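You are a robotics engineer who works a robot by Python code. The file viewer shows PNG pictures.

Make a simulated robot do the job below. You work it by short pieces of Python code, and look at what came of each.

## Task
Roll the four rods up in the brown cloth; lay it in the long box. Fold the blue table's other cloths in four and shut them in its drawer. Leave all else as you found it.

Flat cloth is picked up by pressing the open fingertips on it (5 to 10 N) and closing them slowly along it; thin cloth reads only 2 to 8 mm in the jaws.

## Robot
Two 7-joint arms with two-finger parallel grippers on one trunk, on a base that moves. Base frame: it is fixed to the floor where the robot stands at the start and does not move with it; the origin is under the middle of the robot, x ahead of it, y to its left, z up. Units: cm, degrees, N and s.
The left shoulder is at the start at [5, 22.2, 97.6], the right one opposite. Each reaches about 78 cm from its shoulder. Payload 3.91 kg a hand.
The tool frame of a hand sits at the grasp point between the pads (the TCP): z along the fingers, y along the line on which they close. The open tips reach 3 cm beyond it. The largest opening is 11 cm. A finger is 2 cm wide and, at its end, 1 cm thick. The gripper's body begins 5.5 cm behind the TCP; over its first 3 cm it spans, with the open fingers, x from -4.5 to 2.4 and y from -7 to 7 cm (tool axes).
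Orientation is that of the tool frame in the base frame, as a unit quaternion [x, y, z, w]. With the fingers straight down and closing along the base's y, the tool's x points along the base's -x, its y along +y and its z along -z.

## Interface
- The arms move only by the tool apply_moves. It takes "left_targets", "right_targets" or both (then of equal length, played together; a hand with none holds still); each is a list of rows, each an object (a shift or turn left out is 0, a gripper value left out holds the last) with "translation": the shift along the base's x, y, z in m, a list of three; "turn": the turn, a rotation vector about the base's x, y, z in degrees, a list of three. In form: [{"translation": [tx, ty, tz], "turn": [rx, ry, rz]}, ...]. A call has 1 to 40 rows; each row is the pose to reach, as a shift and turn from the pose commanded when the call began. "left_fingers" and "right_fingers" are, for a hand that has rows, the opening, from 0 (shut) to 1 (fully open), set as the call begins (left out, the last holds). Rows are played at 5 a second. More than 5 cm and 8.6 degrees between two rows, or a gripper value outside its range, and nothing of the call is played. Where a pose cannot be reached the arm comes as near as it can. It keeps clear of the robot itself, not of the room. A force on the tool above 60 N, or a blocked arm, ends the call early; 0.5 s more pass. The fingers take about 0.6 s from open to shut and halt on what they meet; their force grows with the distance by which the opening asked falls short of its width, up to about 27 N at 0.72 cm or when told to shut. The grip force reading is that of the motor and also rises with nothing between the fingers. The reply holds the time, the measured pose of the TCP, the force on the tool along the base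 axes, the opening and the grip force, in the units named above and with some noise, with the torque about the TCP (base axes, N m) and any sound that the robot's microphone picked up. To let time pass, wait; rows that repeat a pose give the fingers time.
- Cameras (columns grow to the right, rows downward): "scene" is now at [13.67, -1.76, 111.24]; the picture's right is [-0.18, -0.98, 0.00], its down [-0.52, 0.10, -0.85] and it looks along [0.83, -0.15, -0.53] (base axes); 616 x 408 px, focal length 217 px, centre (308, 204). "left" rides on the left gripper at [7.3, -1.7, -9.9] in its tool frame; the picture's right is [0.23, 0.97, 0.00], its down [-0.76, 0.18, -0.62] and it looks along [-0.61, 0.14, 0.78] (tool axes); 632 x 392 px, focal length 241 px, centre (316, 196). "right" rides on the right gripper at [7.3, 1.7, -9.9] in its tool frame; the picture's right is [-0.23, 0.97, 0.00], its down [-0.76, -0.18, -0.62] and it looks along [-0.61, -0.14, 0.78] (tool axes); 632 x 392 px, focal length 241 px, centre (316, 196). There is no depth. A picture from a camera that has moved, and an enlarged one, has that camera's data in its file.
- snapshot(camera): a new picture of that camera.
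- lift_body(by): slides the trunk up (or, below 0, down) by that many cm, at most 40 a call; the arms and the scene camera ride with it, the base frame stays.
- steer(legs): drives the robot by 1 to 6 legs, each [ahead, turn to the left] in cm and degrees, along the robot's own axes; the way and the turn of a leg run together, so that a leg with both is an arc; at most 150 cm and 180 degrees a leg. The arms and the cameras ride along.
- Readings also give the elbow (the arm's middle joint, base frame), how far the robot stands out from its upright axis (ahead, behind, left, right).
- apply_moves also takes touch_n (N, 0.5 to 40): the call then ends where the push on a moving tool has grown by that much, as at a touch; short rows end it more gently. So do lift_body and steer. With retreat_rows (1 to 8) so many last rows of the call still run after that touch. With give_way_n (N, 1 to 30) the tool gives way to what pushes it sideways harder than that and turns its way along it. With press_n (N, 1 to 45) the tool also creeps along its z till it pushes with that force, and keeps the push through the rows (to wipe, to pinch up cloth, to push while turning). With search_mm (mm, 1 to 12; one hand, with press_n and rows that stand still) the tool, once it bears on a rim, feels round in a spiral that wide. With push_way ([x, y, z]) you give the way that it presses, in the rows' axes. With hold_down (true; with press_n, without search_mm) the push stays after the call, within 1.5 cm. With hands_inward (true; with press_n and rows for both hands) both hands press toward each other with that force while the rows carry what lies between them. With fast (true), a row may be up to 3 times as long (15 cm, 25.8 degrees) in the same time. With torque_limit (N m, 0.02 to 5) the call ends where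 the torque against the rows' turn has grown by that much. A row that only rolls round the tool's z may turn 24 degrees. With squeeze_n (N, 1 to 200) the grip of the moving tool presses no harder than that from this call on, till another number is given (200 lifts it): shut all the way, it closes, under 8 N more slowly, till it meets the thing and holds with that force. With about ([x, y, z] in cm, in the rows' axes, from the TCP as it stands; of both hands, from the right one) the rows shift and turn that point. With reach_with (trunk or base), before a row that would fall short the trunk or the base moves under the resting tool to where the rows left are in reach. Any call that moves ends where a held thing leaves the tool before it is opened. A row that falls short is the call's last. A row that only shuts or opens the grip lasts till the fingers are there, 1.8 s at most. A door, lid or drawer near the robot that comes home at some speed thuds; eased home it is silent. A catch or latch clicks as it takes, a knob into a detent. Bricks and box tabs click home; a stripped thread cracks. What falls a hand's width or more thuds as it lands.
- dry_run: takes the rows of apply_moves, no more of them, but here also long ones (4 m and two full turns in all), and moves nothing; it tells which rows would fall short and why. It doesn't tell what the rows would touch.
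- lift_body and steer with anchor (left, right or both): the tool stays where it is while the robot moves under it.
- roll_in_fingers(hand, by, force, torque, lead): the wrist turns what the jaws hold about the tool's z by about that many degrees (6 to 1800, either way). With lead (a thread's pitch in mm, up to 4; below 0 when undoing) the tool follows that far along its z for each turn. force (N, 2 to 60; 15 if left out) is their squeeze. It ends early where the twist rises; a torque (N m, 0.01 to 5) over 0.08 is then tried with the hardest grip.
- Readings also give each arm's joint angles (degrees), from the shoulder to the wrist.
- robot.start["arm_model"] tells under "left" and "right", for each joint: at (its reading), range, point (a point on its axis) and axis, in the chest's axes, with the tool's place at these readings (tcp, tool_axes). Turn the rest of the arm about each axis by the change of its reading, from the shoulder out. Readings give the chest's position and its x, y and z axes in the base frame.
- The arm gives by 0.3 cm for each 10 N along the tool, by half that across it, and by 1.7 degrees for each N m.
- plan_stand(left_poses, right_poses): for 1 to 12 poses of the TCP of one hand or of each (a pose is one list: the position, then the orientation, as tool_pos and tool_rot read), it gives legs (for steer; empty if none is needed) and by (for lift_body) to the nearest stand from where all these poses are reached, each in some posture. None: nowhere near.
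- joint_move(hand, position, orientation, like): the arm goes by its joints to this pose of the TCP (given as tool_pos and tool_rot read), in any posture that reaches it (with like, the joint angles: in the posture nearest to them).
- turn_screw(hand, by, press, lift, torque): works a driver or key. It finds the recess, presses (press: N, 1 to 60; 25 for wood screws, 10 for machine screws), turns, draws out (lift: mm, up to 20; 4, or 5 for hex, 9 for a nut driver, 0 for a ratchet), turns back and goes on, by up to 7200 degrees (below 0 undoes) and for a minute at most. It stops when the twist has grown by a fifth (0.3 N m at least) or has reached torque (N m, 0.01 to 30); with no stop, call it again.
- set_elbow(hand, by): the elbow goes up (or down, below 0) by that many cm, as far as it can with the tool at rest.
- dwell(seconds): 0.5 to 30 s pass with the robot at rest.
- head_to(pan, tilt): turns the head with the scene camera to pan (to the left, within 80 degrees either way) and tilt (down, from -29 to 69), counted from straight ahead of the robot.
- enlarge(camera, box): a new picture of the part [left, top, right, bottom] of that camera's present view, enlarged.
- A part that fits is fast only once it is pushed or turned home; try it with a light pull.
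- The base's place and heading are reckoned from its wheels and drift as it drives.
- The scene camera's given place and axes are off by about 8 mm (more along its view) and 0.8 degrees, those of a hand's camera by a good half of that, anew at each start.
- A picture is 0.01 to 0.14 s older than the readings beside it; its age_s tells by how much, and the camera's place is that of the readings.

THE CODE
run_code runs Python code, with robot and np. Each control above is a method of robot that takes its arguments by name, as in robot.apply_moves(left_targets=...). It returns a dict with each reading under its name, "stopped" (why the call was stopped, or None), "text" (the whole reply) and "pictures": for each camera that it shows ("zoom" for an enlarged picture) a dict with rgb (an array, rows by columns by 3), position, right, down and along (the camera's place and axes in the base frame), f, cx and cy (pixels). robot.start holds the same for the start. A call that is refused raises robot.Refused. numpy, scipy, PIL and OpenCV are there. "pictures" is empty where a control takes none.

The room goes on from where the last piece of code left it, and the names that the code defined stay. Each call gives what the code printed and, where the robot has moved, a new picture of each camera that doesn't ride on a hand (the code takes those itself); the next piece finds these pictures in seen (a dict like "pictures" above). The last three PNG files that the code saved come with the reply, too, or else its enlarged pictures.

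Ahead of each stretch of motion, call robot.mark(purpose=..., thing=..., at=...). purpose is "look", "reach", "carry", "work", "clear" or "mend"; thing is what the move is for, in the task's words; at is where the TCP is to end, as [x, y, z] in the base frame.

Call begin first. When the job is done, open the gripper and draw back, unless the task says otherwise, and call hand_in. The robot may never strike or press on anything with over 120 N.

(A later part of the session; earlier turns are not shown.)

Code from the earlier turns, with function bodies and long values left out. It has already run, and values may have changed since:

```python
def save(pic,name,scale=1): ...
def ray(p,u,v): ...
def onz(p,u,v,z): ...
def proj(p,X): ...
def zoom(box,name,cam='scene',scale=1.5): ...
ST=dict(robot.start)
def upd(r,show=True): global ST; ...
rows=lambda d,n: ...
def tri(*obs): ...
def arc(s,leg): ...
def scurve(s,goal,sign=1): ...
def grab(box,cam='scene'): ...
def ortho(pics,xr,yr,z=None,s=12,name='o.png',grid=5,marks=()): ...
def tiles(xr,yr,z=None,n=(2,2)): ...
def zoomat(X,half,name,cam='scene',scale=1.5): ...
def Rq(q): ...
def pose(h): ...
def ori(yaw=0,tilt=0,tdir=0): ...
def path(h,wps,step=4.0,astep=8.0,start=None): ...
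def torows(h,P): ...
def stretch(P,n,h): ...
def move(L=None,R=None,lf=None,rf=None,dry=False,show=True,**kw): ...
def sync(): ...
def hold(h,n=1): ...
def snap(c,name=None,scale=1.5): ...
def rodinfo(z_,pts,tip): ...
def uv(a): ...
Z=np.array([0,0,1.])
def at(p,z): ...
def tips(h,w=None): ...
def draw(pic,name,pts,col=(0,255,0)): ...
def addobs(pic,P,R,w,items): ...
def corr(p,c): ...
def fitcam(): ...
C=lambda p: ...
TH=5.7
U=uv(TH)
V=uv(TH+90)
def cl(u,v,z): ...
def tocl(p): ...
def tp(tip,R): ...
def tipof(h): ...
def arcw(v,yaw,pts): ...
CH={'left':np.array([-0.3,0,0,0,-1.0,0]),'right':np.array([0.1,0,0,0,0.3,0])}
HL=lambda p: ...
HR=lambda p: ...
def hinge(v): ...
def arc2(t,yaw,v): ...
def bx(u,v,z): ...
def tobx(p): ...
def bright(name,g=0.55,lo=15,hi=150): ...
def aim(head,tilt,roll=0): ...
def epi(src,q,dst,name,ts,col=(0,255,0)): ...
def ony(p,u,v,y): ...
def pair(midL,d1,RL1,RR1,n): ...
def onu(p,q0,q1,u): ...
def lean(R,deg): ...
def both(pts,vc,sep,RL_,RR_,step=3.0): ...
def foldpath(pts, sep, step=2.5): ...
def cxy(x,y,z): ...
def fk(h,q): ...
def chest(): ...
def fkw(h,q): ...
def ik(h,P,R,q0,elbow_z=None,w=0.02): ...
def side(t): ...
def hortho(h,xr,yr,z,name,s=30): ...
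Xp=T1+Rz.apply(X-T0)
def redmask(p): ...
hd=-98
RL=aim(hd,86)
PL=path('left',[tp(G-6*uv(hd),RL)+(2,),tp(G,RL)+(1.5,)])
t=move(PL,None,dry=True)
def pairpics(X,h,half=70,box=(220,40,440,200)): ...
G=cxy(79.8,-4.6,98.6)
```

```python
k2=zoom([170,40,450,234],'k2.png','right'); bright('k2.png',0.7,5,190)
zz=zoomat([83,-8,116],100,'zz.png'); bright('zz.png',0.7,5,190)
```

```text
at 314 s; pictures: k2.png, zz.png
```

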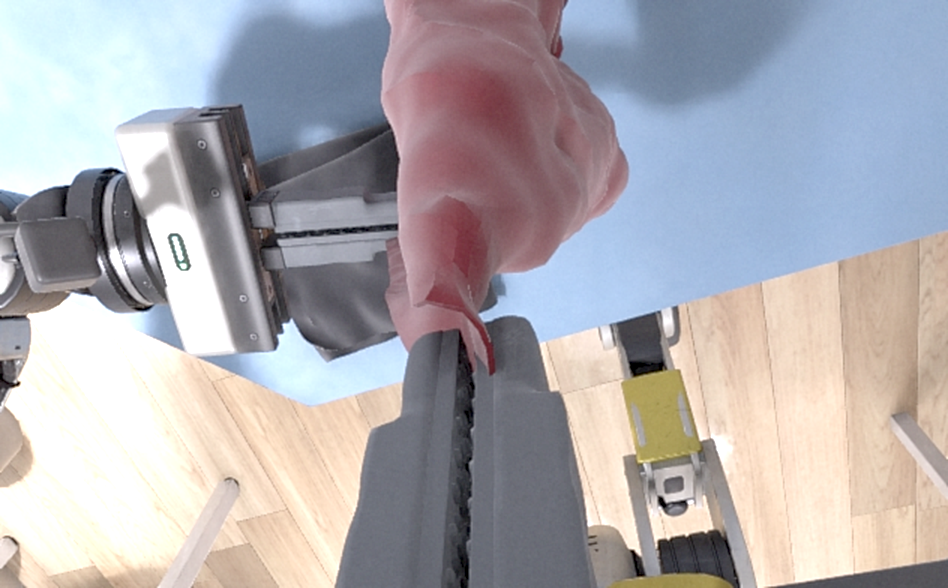

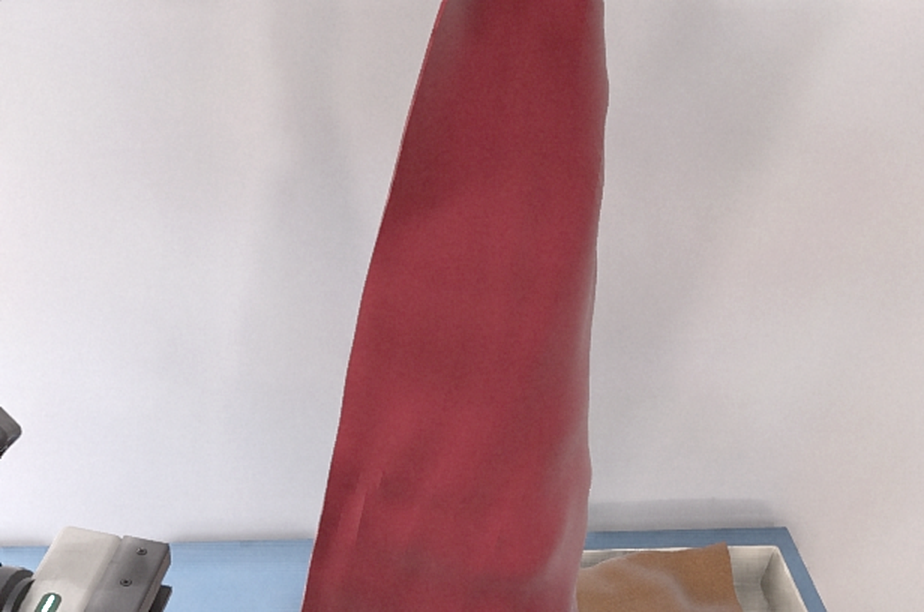

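```python
VC=-25
RLs=aim(TH-90,30); RRs=aim(TH+90,30,170)
PL,PR=pair(cl(12,VC,116),24.5*V,RLs,RRs,16)
t=move(PL,PR,dry=True)
if 'every row' in t:
    robot.mark(purpose='work',thing='red cloth',at=list(PR[-1][0]))
    r=move(PL,PR)
    zz=zoomat(cl(12,VC,103),150,'zz.png',scale=2); bright('zz.png',0.7,5,190)
    hl=snap('left','hl.png'); hr=snap('right','hr.png')
```

```text
dry 16 rows: every row is in reach
t=317.7 stop=None
 L [79.23, -13.13, 118.62] q[0.717, -0.647, 0.192, 0.175] F[-1.0, -1.7, -1.0] w0.2 g27.4
 R [81.95, -40.4, 118.46] q[0.771, -0.583, -0.177, -0.189] F[-0.8, 1.9, 0.2] w0.2 g27.3
  >> left joints allow a turn about the tool's z of: [160.0, -240.0] | right joints allow a turn about the tool's z of: [80.0, -270.0] | stops so far: 1
at 319 s; pictures: scene, zz.png, hl.png, hr.png
```

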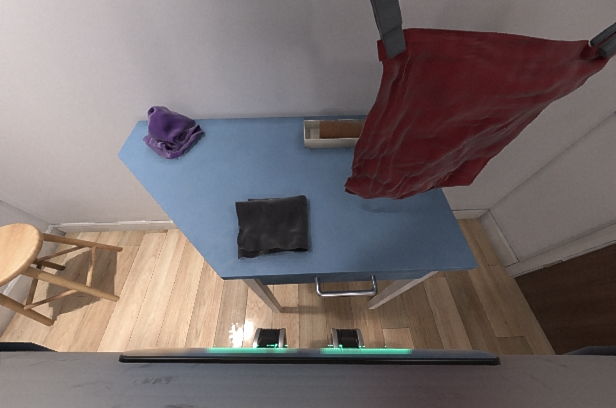

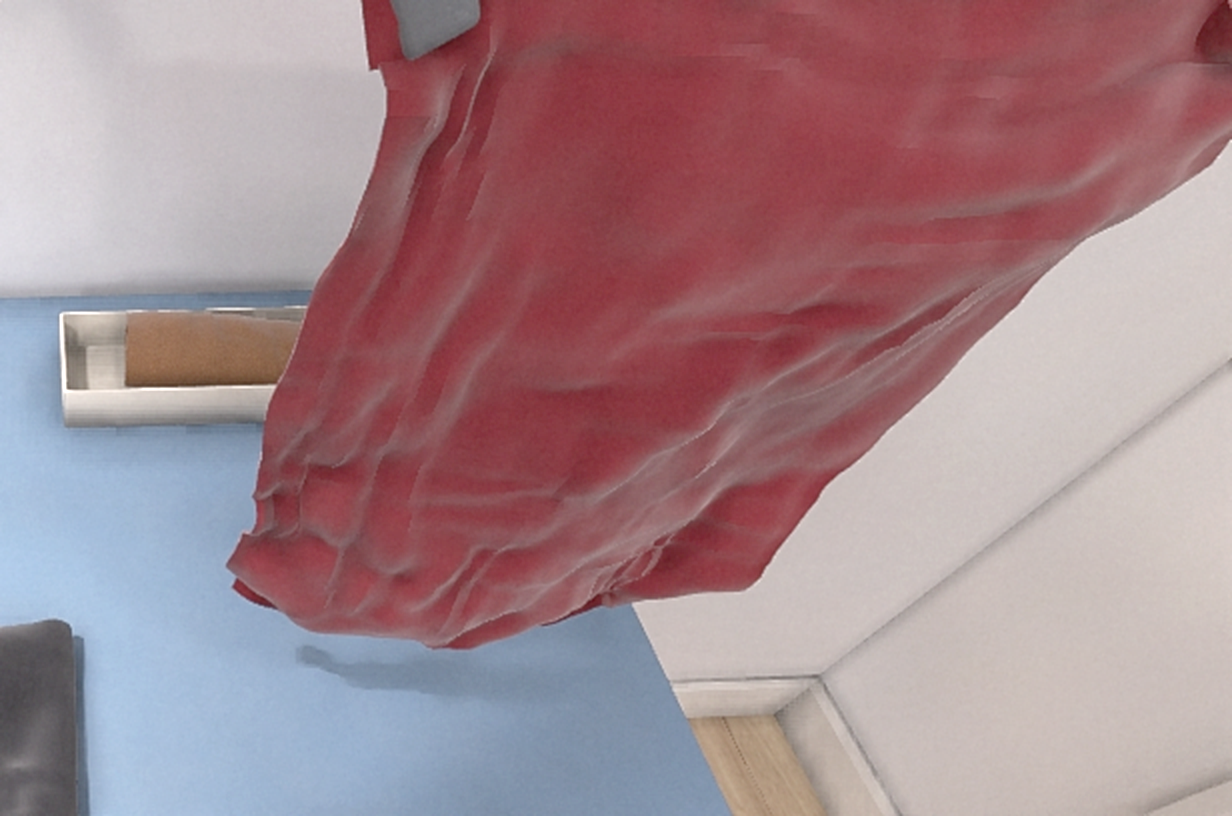

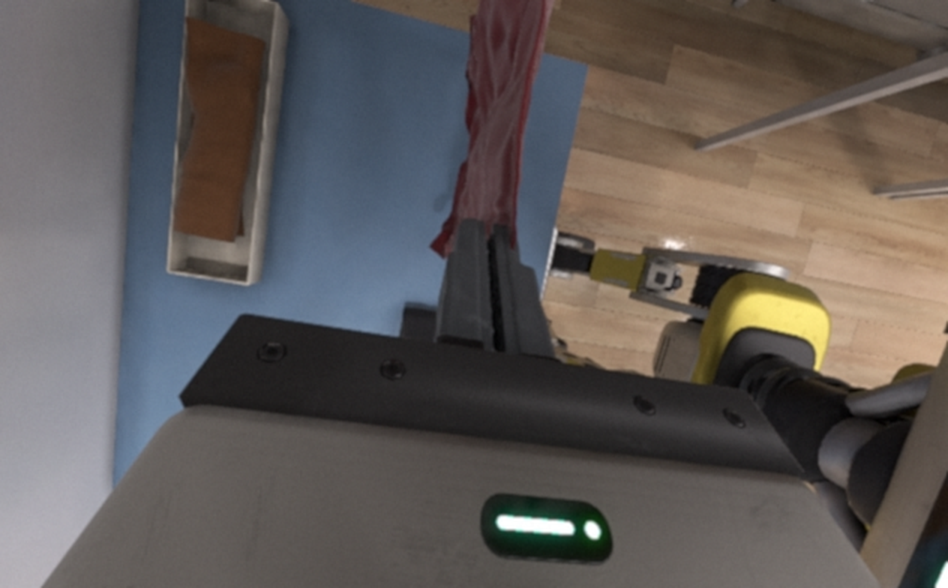

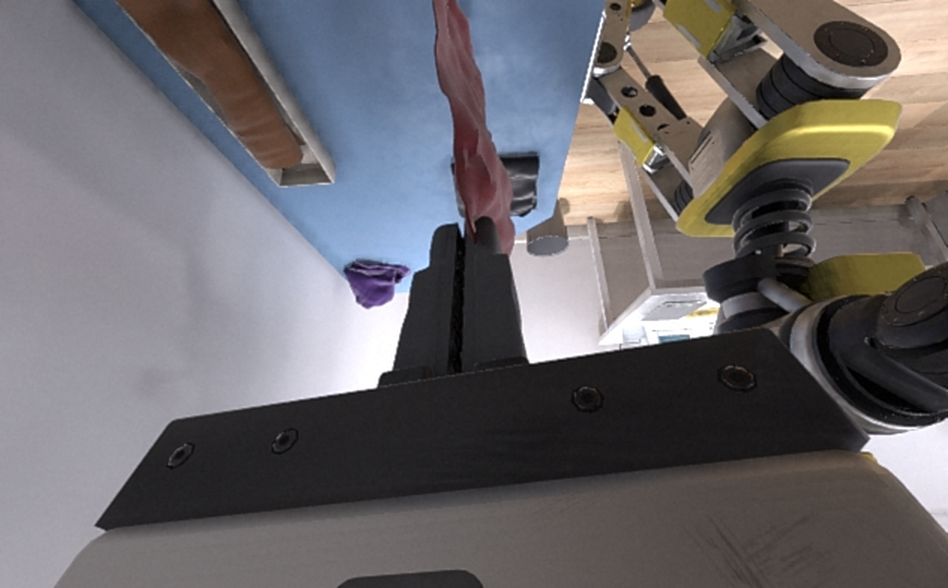

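```python
print(tipof('left'), tipof('right'))
p=snap('scene','s.png',2)
```

```text
[ 79.37660658 -14.62791389 116.02485829] [ 81.7925373  -38.90859813 115.86174559]
at 320 s; pictures: s.png
```

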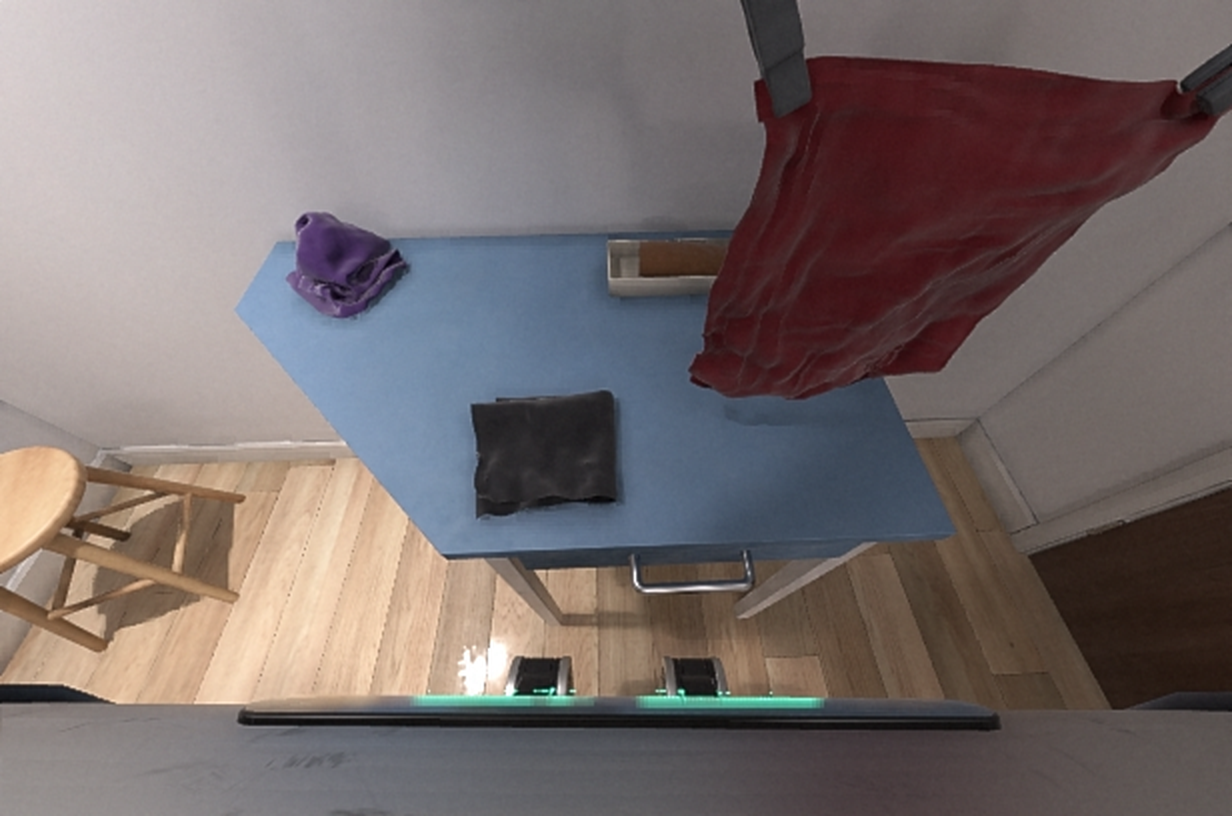

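```python
P=C(p)
for q in [(690,377),(740,395),(800,398),(870,376),(945,371),(757,85),(810,58),(1178,82)]:
    print(q, tocl(onu(P,q[0],q[1],12)))
print(tocl(tipof('left')),tocl(tipof('right')))
pl=snap('left','l.png',1.5); pr=snap('right','r.png',1.5)
z=zoom([330,120,500,232],'z.png')
```

```text
(690, 377) [ 12.   -10.68  89.78]
(740, 395) [ 12.   -17.02  86.12]
(800, 398) [ 12.   -24.35  85.2 ]
(870, 376) [ 12.   -30.72  89.2 ]
(945, 371) [ 12.   -38.74  89.8 ]
(757, 85) [ 12.   -10.64 116.88]
(810, 58) [ 12.   -13.2  118.11]
(1178, 82) [ 12.   -35.13 116.77]
[ 12.02 -12.78 116.02] [ 12.01 -37.19 115.86]
at 320 s; pictures: l.png, r.png, z.png
```

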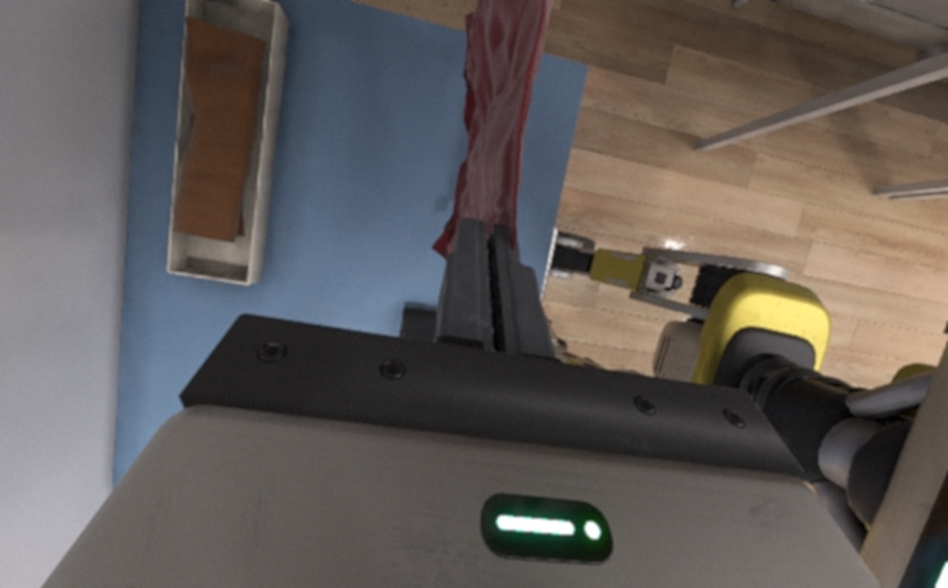

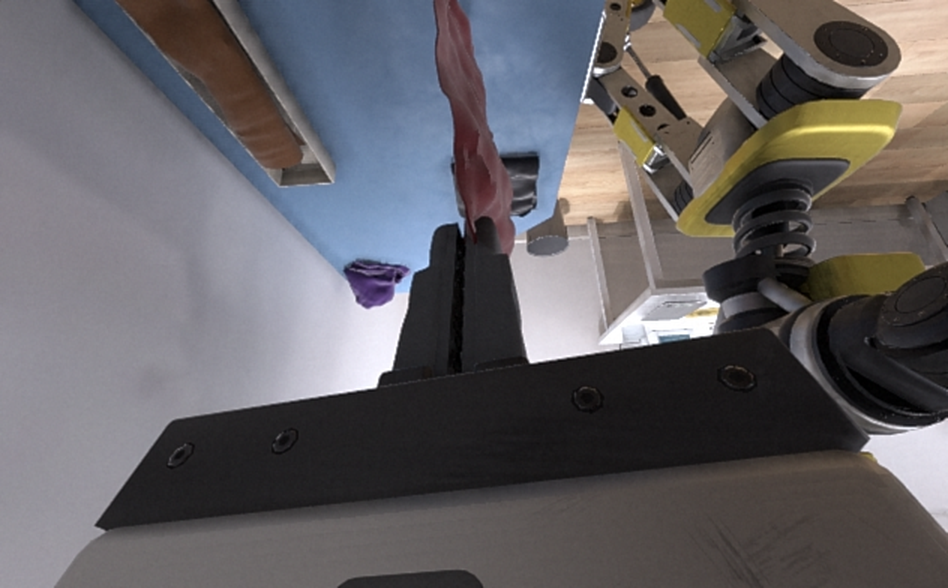

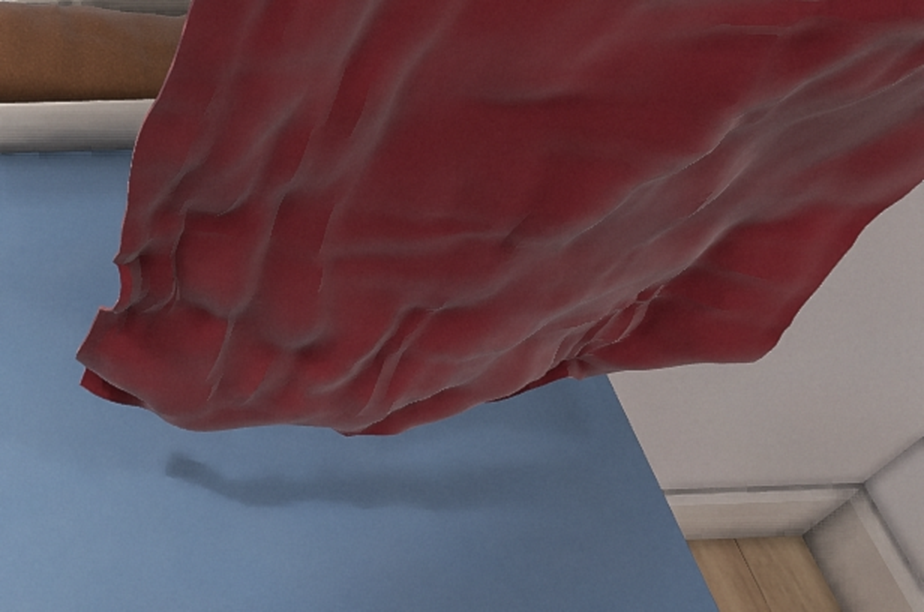

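```python
X,e=tri((P,690,377),(HL(pl),435,247)); print(tocl(X),e)
X,e=tri((P,692,384),(HL(pl),437,250)); print(tocl(X),e)
zl=zoom([250,0,400,180],'zl.png','left',1.5)
zr=zoom([230,0,400,190],'zr.png','right',1.5)
print(ST['right_joints'] if 'right_joints' in ST else ST.keys())
```

```text
[ 14.21 -11.26  86.93] 0.11
[ 13.79 -11.23  86.27] 0.43
dict_keys(['stopped', 'text', 't', 'left_tool_pos', 'left_tool_rot', 'left_force', 'left_wrist_torque', 'left_width', 'left_grip_force', 'left_joint angles', 'left_elbow', 'right_tool_pos', 'right_tool_rot', 'right_force', 'right_wrist_torque', 'right_width', 'right_grip_force', 'right_joint angles', 'right_elbow', 'trunk travel left (down, up)', 'robot x, y, heading', 'stands out', 'chest position', 'chest axes', 'head pan, tilt', 'pictures', 'arm_model', "left joints allow a turn about the tool's z of", "right joints allow a turn about the tool's z of", 'stops so far', 'stopped in leg 2', 'stopped in row 8 (left hand)', 'left_mean force', 'right_mean force', 'left hand out of reach, approached as far as the arm can'])
at 320 s; pictures: zl.png, zr.png
```

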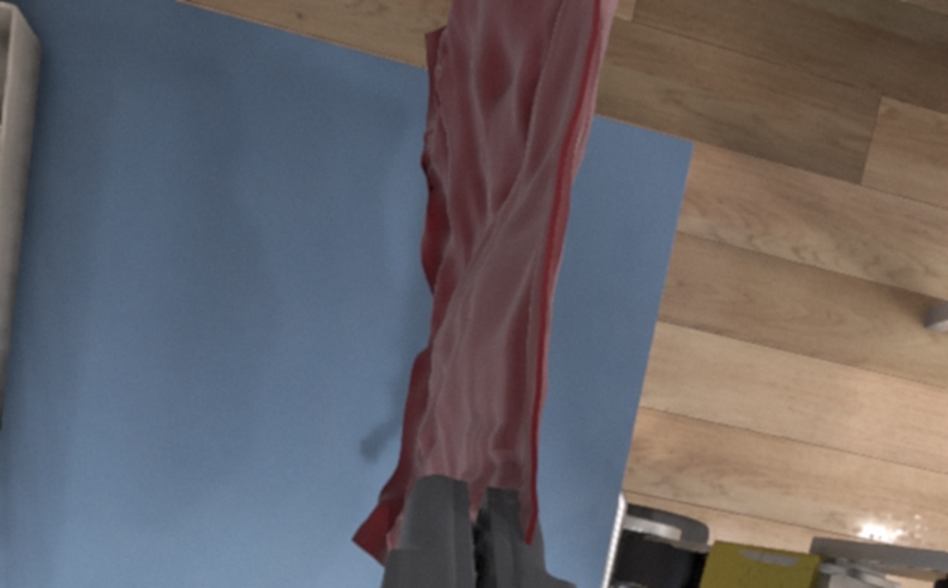

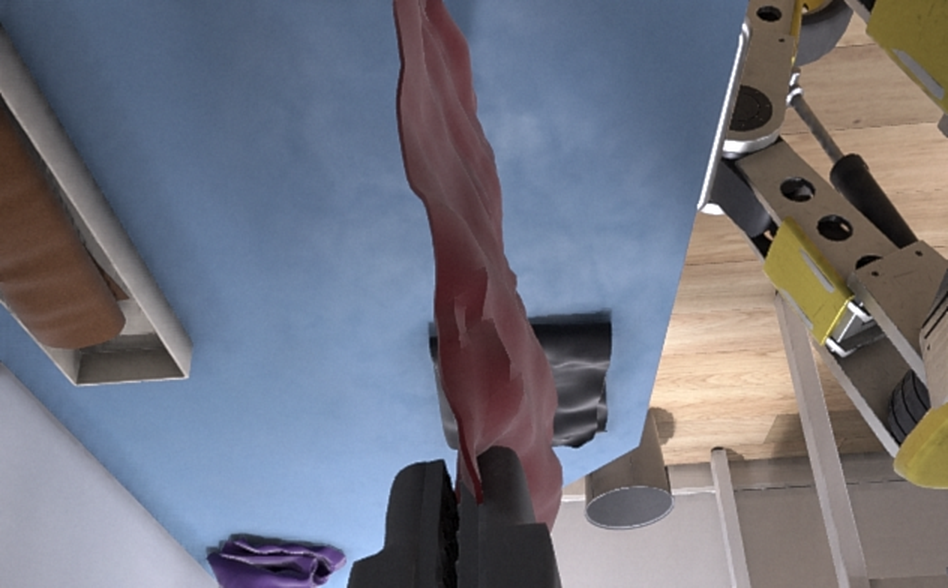

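```python
X,e=tri((P,945,371),(HL(zl),428,33)); print(tocl(X),e)
sync()
VC=-27.3; sep=24.5
Lp,Rp=both([(3,114,-10),(-6.5,111,-22),(-7,103.5,-25),(-1,101.5,-22),(8,96.5,-15),(17,90,-6),(23.5,86,3),(28.5,84.6,8)],VC,sep,RLs,RRs,2.5)
print(len(Lp),len(Rp))
t=move(Lp,Rp,dry=True)
```

```text
[ 14.42 -38.78  87.06] 2.23
29 29
dry 29 rows: right hand would fall short: row 6, 7, 8, 9, 10, 11, 12, 13 (row 6: joint 1, 3, 6 at its end (1 is at the shoulder); short by 0.9 cm and 1.0 degrees; another posture of the arm reaches the last pose; with reach_with the robot looks for a place from which the rows are in reach)
at 320 s; pictures: scene
```

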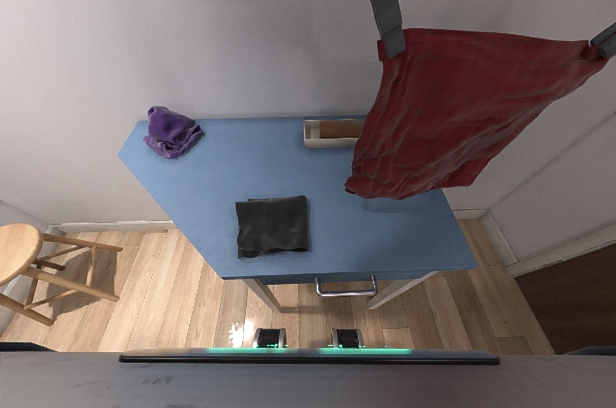

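```python
print(ST['right_joint angles'],ST['left_joint angles'],ST['right_elbow'])
print([ (j['range']) for j in robot.start['arm_model']['right']['joints']] if 'joints' in robot.start['arm_model']['right'] else robot.start['arm_model']['right'])
def lay(pts,vc,sep,tl,trr,roll,step=2.5):
    wl=[];wr=[]
    for (u,z,a,*e) in pts:
        ar=e[0] if e else a; tr_=e[1] if len(e)>1 else trr
        wl.append(tp(cl(u,vc+sep/2,z),lean(aim(TH-90,tl),a))+(step,))
        wr.append(tp(cl(u,vc-sep/2,z),lean(aim(TH+90,tr_,roll),ar))+(step,))
    return path('left',wl),path('right',wr)
for ar,tr_ in [(-10,30),(-25,45),(-35,30),(0,45),(-10,50)]:
    pts=[(3,114,-10,ar/2,(30+tr_)/2),(-6.5,111,-22,ar,tr_),(-7,103.5,-25,ar,tr_),(-1,101.5,-22,ar,tr_),(8,96.5,-15,ar*.6,(30+tr_)/2),(17,90,-6),(23.5,86,3),(28.5,84.6,8)]
    Lp,Rp=lay(pts,VC,sep,30,30,170); print(ar,tr_); move(Lp,Rp,dry=True)
```

```text
[140.9, 67.5, -125.5, 82.9, -44.1, 98.0, 95.6] [142.3, 7.5, -123.8, 89.6, -16.8, 50.5, -38.6] [55.7, -55.4, 127.1]
{'at': [-31.77, 133.18, 30.76, 124.04, -63.19, 64.01, -129.07], 'range': [[-66.0, 170.0], [-23.0, 147.0], [-147.0, 147.0], [2.0, 144.0], [-164.0, 164.0], [-115.0, 115.0], [-172.0, 172.0]], 'point': [[5.0, -15.78, 0.0], [5.0, -22.22, 0.0], [8.22, -28.73, 5.19], [17.58, -43.23, 17.04], [24.43, -37.61, 13.82], [35.52, -23.93, 5.25], [35.53, -23.94, -0.25]], 'axis': [[0.0, -1.0, 0.0], [-0.8502, 0.0, 0.5265], [0.3603, -0.7292, 0.5818], [-0.1049, 0.588, 0.802], [0.5664, 0.6982, -0.4378], [-0.7769, 0.6297, -0.0009], [0.001, -0.0002, -1.0]], 'slides': [False, False, False, False, False, False, False], 'tcp': [35.54, -23.94, -13.75], 'tool_axes': [[-1.0, -0.0007, -0.001], [-0.0007, 1.0, -0.0002], [0.001, -0.0002, -1.0]]}
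-10 30
dry 30 rows: every row is in reach
-25 45
dry 29 rows: right hand would fall short: row 6, 7, 8 (row 6: joint 6 at its end (1 is at the shoulder); short by 1.1 cm and 2.0 degrees; another posture of the arm reaches the last pose; with reach_with the robot looks for a place from which the rows are in reach)
-35 30
dry 29 rows: right hand would fall short: row 6, 7, 8, 9, 10, 11, 12 (row 6: joint 3, 6 at its end (1 is at the shoulder); short by 1.5 cm and 3.0 degrees; another posture of the arm reaches the last pose; with reach_with the robot looks for a place from which the rows are in reach)
0 45
dry 31 rows: every row is in reach
-10 50
dry 30 rows: every row is in reach
at 320 s; pictures: scene
```

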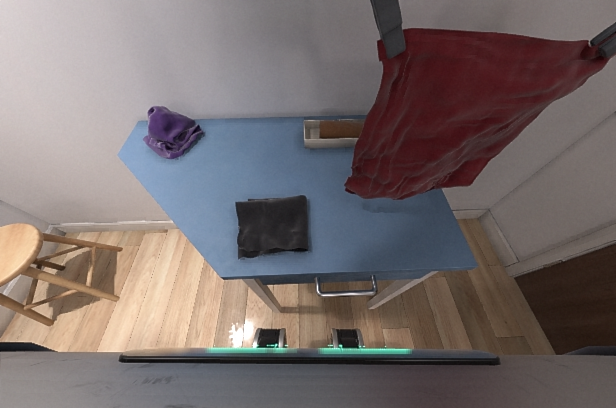

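```python
ar,tr_=-10,30
pts=[(3,114,-10,ar/2,30),(-6.5,111,-22,ar,tr_),(-7,103.5,-25,ar,tr_),(-1,101.5,-22,ar,tr_),(8,96.5,-15,ar*.6,30),(17,90,-6,-3),(23.5,86,3),(28.5,84.6,8)]
Lp,Rp=lay(pts,VC,sep,30,30,170)
robot.mark(purpose='work',thing='red cloth',at=[float(x) for x in Rp[-1][0]])
if 'every row' in move(Lp,Rp,dry=True):
    r=move(Lp,Rp)
print(ST['right_joint angles'],ST['left_joint angles'])
T=tiles((55,105),(-50,0)); ortho([C(t) for t in T],(55,105),(-50,0),80.2,16)
```

```text
dry 30 rows: every row is in reach
t=326.9 stop=None
 L [95.51, -13.83, 87.18] q[0.704, -0.659, 0.237, 0.121] F[-1.8, -1.9, -0.6] w0.2 g26.9
 R [98.23, -41.11, 87.2] q[0.779, -0.568, -0.127, -0.234] F[0.9, 2.7, 1.2] w0.2 g26.6
  >> left joints allow a turn about the tool's z of: [120.0, -240.0] | right joints allow a turn about the tool's z of: [120.0, -220.0] | stops so far: 1
[74.8, 37.1, -92.7, 23.8, -52.3, 77.7, 54.3] [87.0, -7.2, -125.3, 43.6, -42.5, 38.8, -58.5]
at 327 s; pictures: scene, o.png
```

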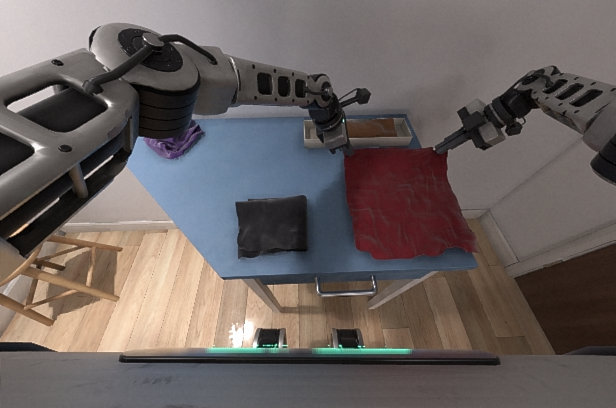

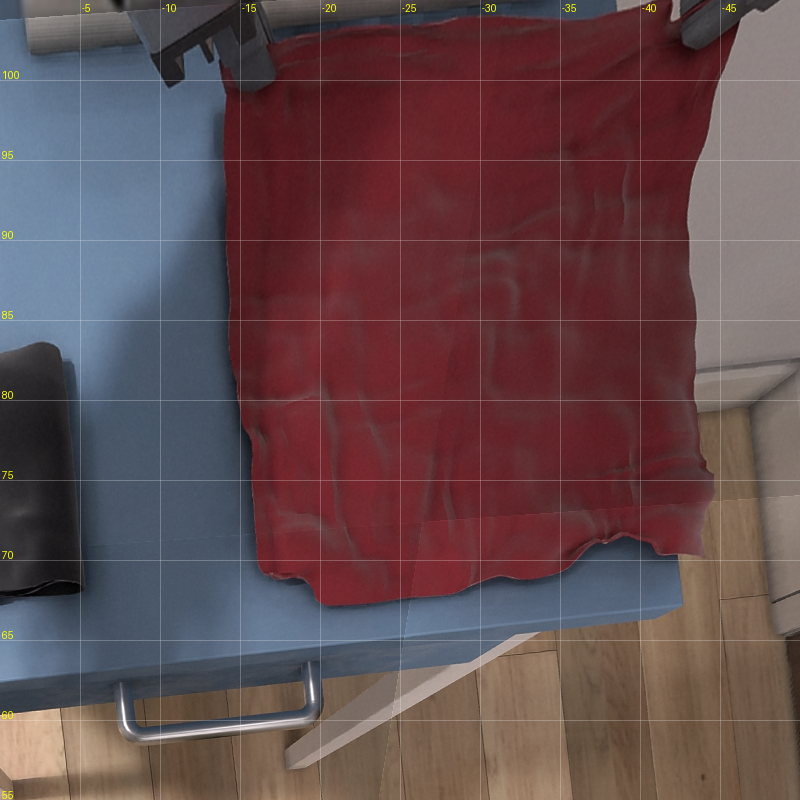

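```python
z1=zoomat(np.array([69,-18,80.5]),40,'z1.png')
z2=zoomat(np.array([71,-40,80.5]),45,'z2.png')
for q in [(69.3,-16.3),(67.2,-20),(68,-29),(71.3,-38),(70.3,-44),(80,-14.8),(90,-14.2),(80,-43.3),(90,-43)]: print(q,tocl(np.array([*q,80])))
pl=snap('left','l.png',1.5)
```

```text
(69.3, -16.3) [  1.82 -13.45  80.  ]
(67.2, -20) [ -0.63 -16.92  80.  ]
(68, -29) [ -0.73 -25.96  80.  ]
(71.3, -38) [  1.66 -35.24  80.  ]
(70.3, -44) [ 7.000e-02 -4.111e+01  8.000e+01]
(80, -14.8) [ 12.62 -13.02  80.  ]
(90, -14.2) [ 22.63 -13.41  80.  ]
(80, -43.3) [  9.79 -41.38  80.  ]
(90, -43) [ 19.77 -42.07  80.  ]
at 327 s; pictures: z1.png, z2.png, l.png
```

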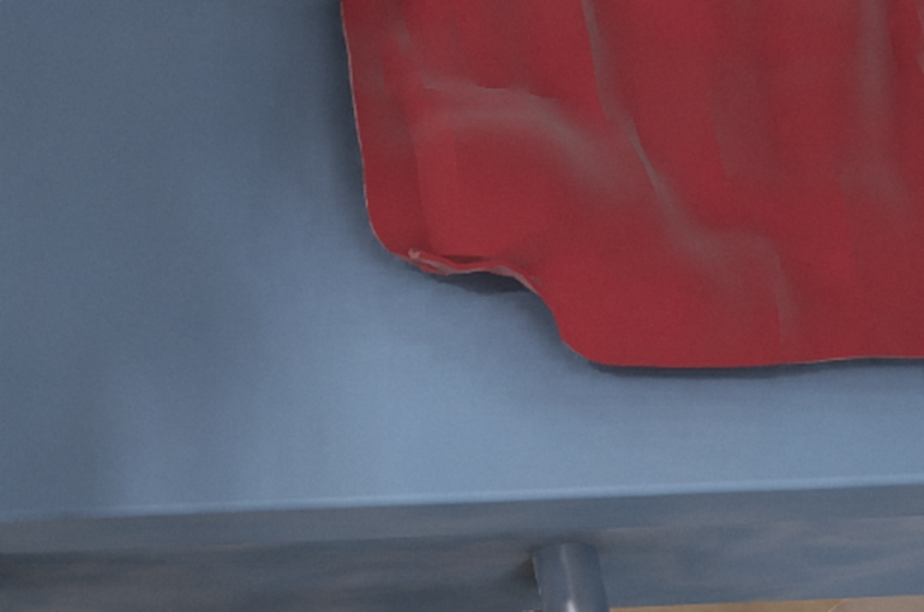

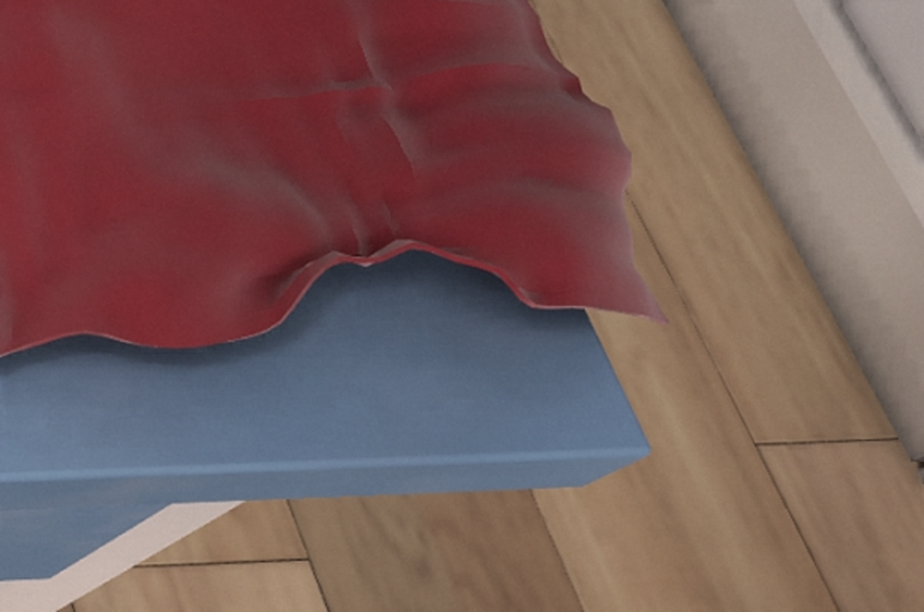

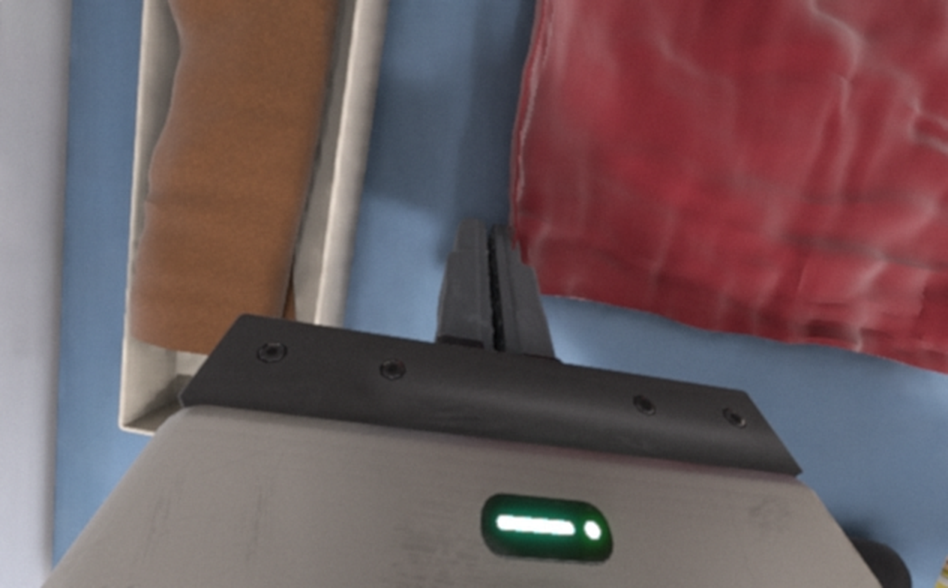

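```python
def fold2(pts,sep,roll=170,step=2.5):
    wl=[tp(cl(u,vc+sep/2,z),lean(aim(TH-90,il),a))+(step,) for u,vc,z,a,il,ir in pts]
    wr=[tp(cl(u,vc-sep/2,z),lean(aim(TH+90,ir,roll),a))+(step,) for u,vc,z,a,il,ir in pts]
    return path('left',wl),path('right',wr)
sync()
pts=[(25.5,VC,88.3,11,28,28),(20.5,VC,91.2,15,26,26),(15,VC,91.7,20,24,24),(9.5,VC,89.6,26,22,22),(4.8,VC,85.8,32,20,20),(2.2,VC,82.9,36,18,18)]
Lp,Rp=fold2(pts,sep)
robot.mark(purpose='work',thing='red cloth',at=[float(x) for x in Rp[-1][0]])
if 'every row' in move(Lp,Rp,dry=True):
    r=move(Lp,Rp)
    print(ST['right_joint angles'],ST['left_joint angles'])
    T=tiles((55,105),(-50,0)); ortho([C(t) for t in T],(55,105),(-50,0),80.2,16)
    pl=snap('left','l.png',1.5); pr=snap('right','r.png',1.5)
```

```text
dry 16 rows: every row is in reach
t=330.8 stop=None
 L [68.05, -17.1, 85.27] q[-0.664, 0.666, -0.316, 0.126] F[1.2, 0.1, 0.8] w0.2 g27.2
 R [70.69, -43.36, 85.25] q[0.779, -0.528, 0.123, -0.316] F[0.7, 2.2, 1.3] w0.2 g26.7
  >> left joints allow a turn about the tool's z of: [240.0, -140.0] | right joints allow a turn about the tool's z of: [90.0, -250.0] | stops so far: 1
[73.3, 105.7, -118.3, 122.1, -91.3, 12.2, 75.9] [87.3, -15.0, -126.0, 112.2, -147.2, 75.6, 54.9]
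at 331 s; pictures: scene, o.png, l.png, r.png
```

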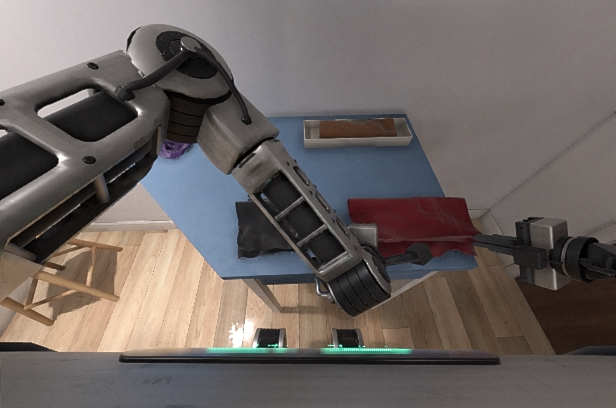

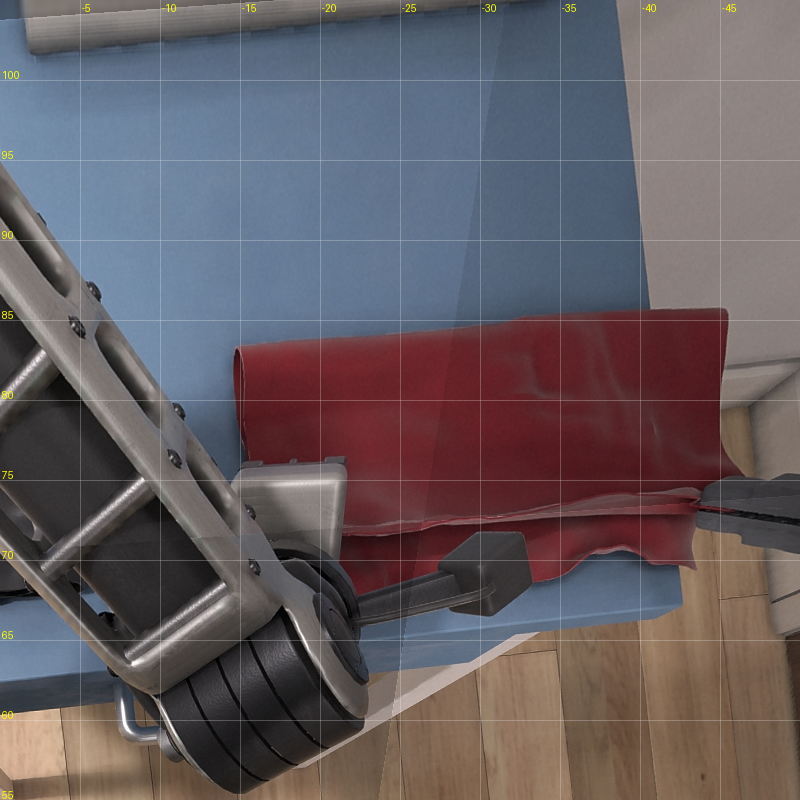

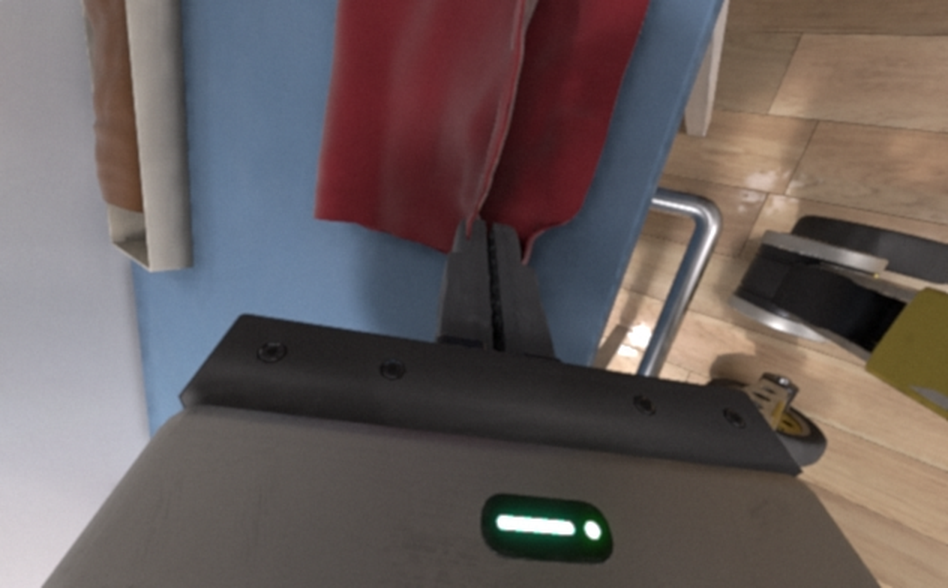

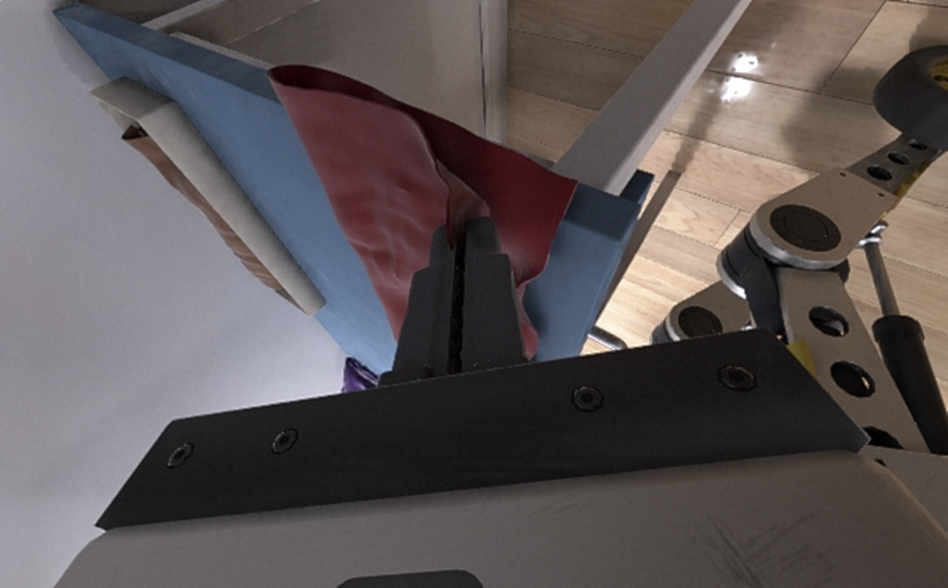

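```python
z1=zoomat(np.array([72,-33,82]),65,'z1.png')
zl=zoom([230,0,450,190],'zl.png','left',1.5)
zr=zoom([170,20,420,200],'zr.png','right',1.5)
```

```text
at 331 s; pictures: z1.png, zl.png, zr.png
```

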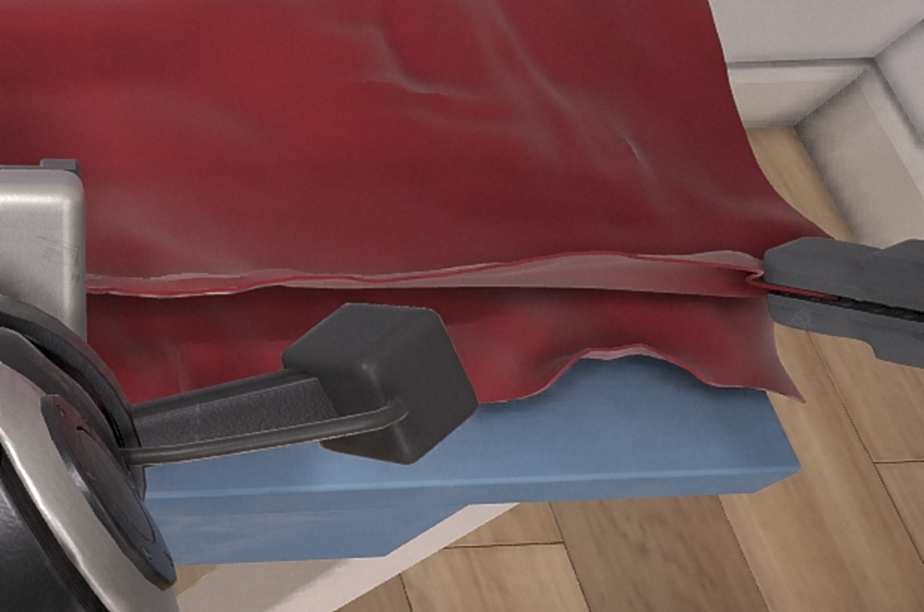

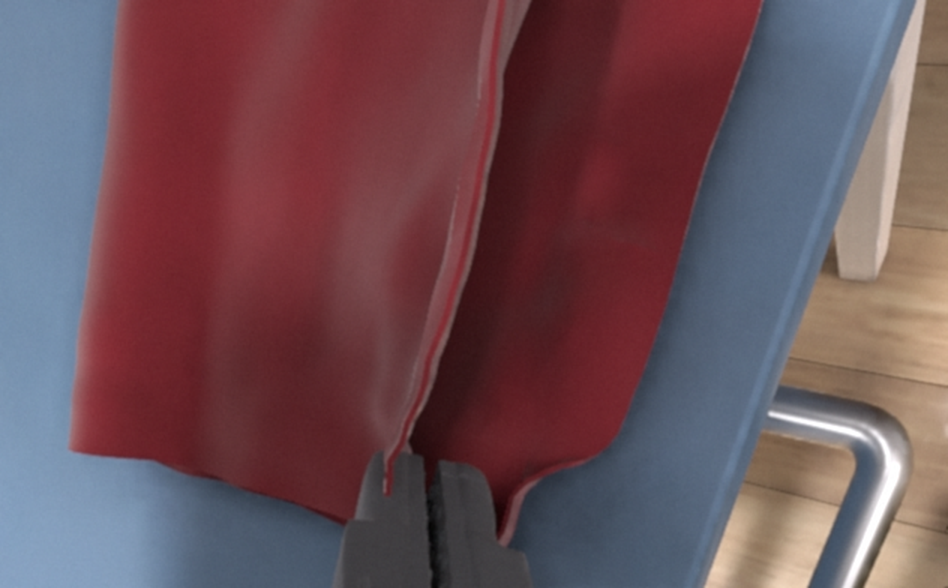

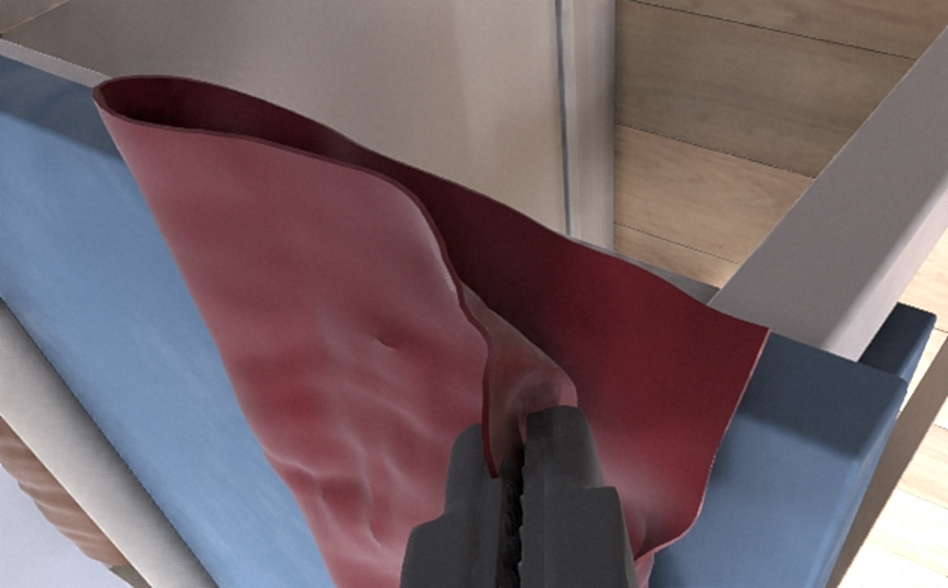

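```python
sync()
L1,R1=fold2([(0.9,VC,81.8,45,18,18)],sep-0.2,step=1.5)
ok='every row' in move(L1,R1,dry=True)
RL_=L1[-1][1]; RR_=R1[-1][1]
tl=cl(0.9,VC+sep/2,81.8); tr=cl(0.9,VC-sep/2,81.8)
L2=hold('left',0)+[L1[-1]]*2+path('left',[tp(tl-2.8*U+0.9*V+0.3*Z,RL_)+(1.5,),tp(tl-4.0*U+2*V+3*Z,RL_)+(2.5,)],start=L1[-1])
R2=[R1[-1]]*2+path('right',[tp(tr-2.8*U-0.9*V+0.3*Z,RR_)+(1.5,),tp(tr-4.0*U-2*V+3*Z,RR_)+(2.5,)],start=R1[-1])
ok2='every row' in move(L1+L2,R1+R2,dry=True)
if ok and ok2:
    robot.mark(purpose='work',thing='red cloth',at=[float(x) for x in R1[-1][0]])
    r=move(L1,R1)
    robot.mark(purpose='clear',thing='red cloth',at=[float(x) for x in R2[-1][0]])
    r=move(L2,R2,lf=0.15,rf=0.15)
    print(ST['right_joint angles'],ST['left_joint angles'])
    T=tiles((55,105),(-50,0)); ortho([C(t) for t in T],(55,105),(-50,0),80.4,16)
    pl=snap('left','l.png',1.5); pr=snap('right','r.png',1.5)
```

```text
dry 2 rows: every row is in reach
dry 8 rows: left hand would fall short: row 5, 6, 7, 8 (row 5: the arm would meet the robot's body; short by 0.7 cm and 0.0 degrees; no clear posture reaches the last pose from here; it does with the base -10.0 cm ahead and 0.0 to the left; it does with the tool turned by [-6.0, 10.0, -10.0] degrees about the base axes; with reach_with the robot looks for a place from which the rows are in reach)
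at 331 s; pictures: scene
```

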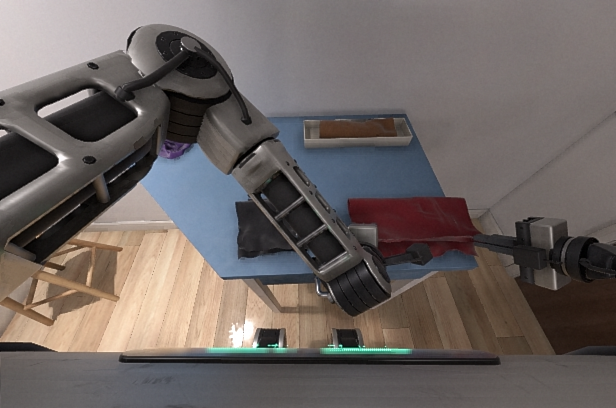

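```python
RLa=lambda a,t=18: lean(aim(TH-90,t),a)
L1=path('left',[tp(tl,RLa(42))+(1.5,)]); 
L2=[L1[-1]]*2+path('left',[tp(tl-2.8*U+0.9*V+0.3*Z,RLa(35,20))+(1.5,),tp(tl-4.0*U+2*V+3*Z,RLa(28,24))+(2.5,)],start=L1[-1])
print(len(L1),len(R1),len(L2),len(R2))
ok2='every row' in move(L1+L2,R1+R2,dry=True)
if ok2:
    robot.mark(purpose='work',thing='red cloth',at=[float(x) for x in R1[-1][0]])
    r=move(L1,R1)
    robot.mark(purpose='clear',thing='red cloth',at=[float(x) for x in R2[-1][0]])
    r=move(L2,R2,lf=0.15,rf=0.15)
    print(ST['right_joint angles'],ST['left_joint angles'])
    T=tiles((55,105),(-50,0)); ortho([C(t) for t in T],(55,105),(-50,0),80.4,16)
    pl=snap('left','l.png',1.5); pr=snap('right','r.png',1.5)
```

```text
2 2 6 6
dry 8 rows: every row is in reach
t=331.8 stop=None
 L [66.58, -17.16, 83.81] q[-0.645, 0.663, -0.343, 0.163] F[1.2, -0.7, 0.7] w0.2 g26.6
 R [69.04, -43.45, 83.74] q[0.764, -0.503, 0.179, -0.363] F[0.3, 1.6, 2.5] w0.2 g27.4
  >> left joints allow a turn about the tool's z of: [230.0, -130.0] | right joints allow a turn about the tool's z of: [270.0, -220.0] | stops so far: 1
t=338.3 stop=None
 L [63.0, -15.23, 87.18] q[-0.668, 0.676, -0.309, 0.04] F[-0.1, -0.4, -1.3] w1.68 g0.1
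 R [65.3, -45.97, 86.79] q[0.764, -0.503, 0.179, -0.363] F[0.3, 1.4, 0.0] w1.68 g0.1
  >> left joints allow a turn about the tool's z of: [70.0, -150.0] | right joints allow a turn about the tool's z of: [260.0, -210.0] | stops so far: 1
[93.8, 129.2, -133.5, 123.7, -65.1, 21.7, 30.5] [81.7, -5.2, -120.7, 125.2, -152.2, 78.0, 52.6]
at 339 s; pictures: scene, o.png, l.png, r.png
```

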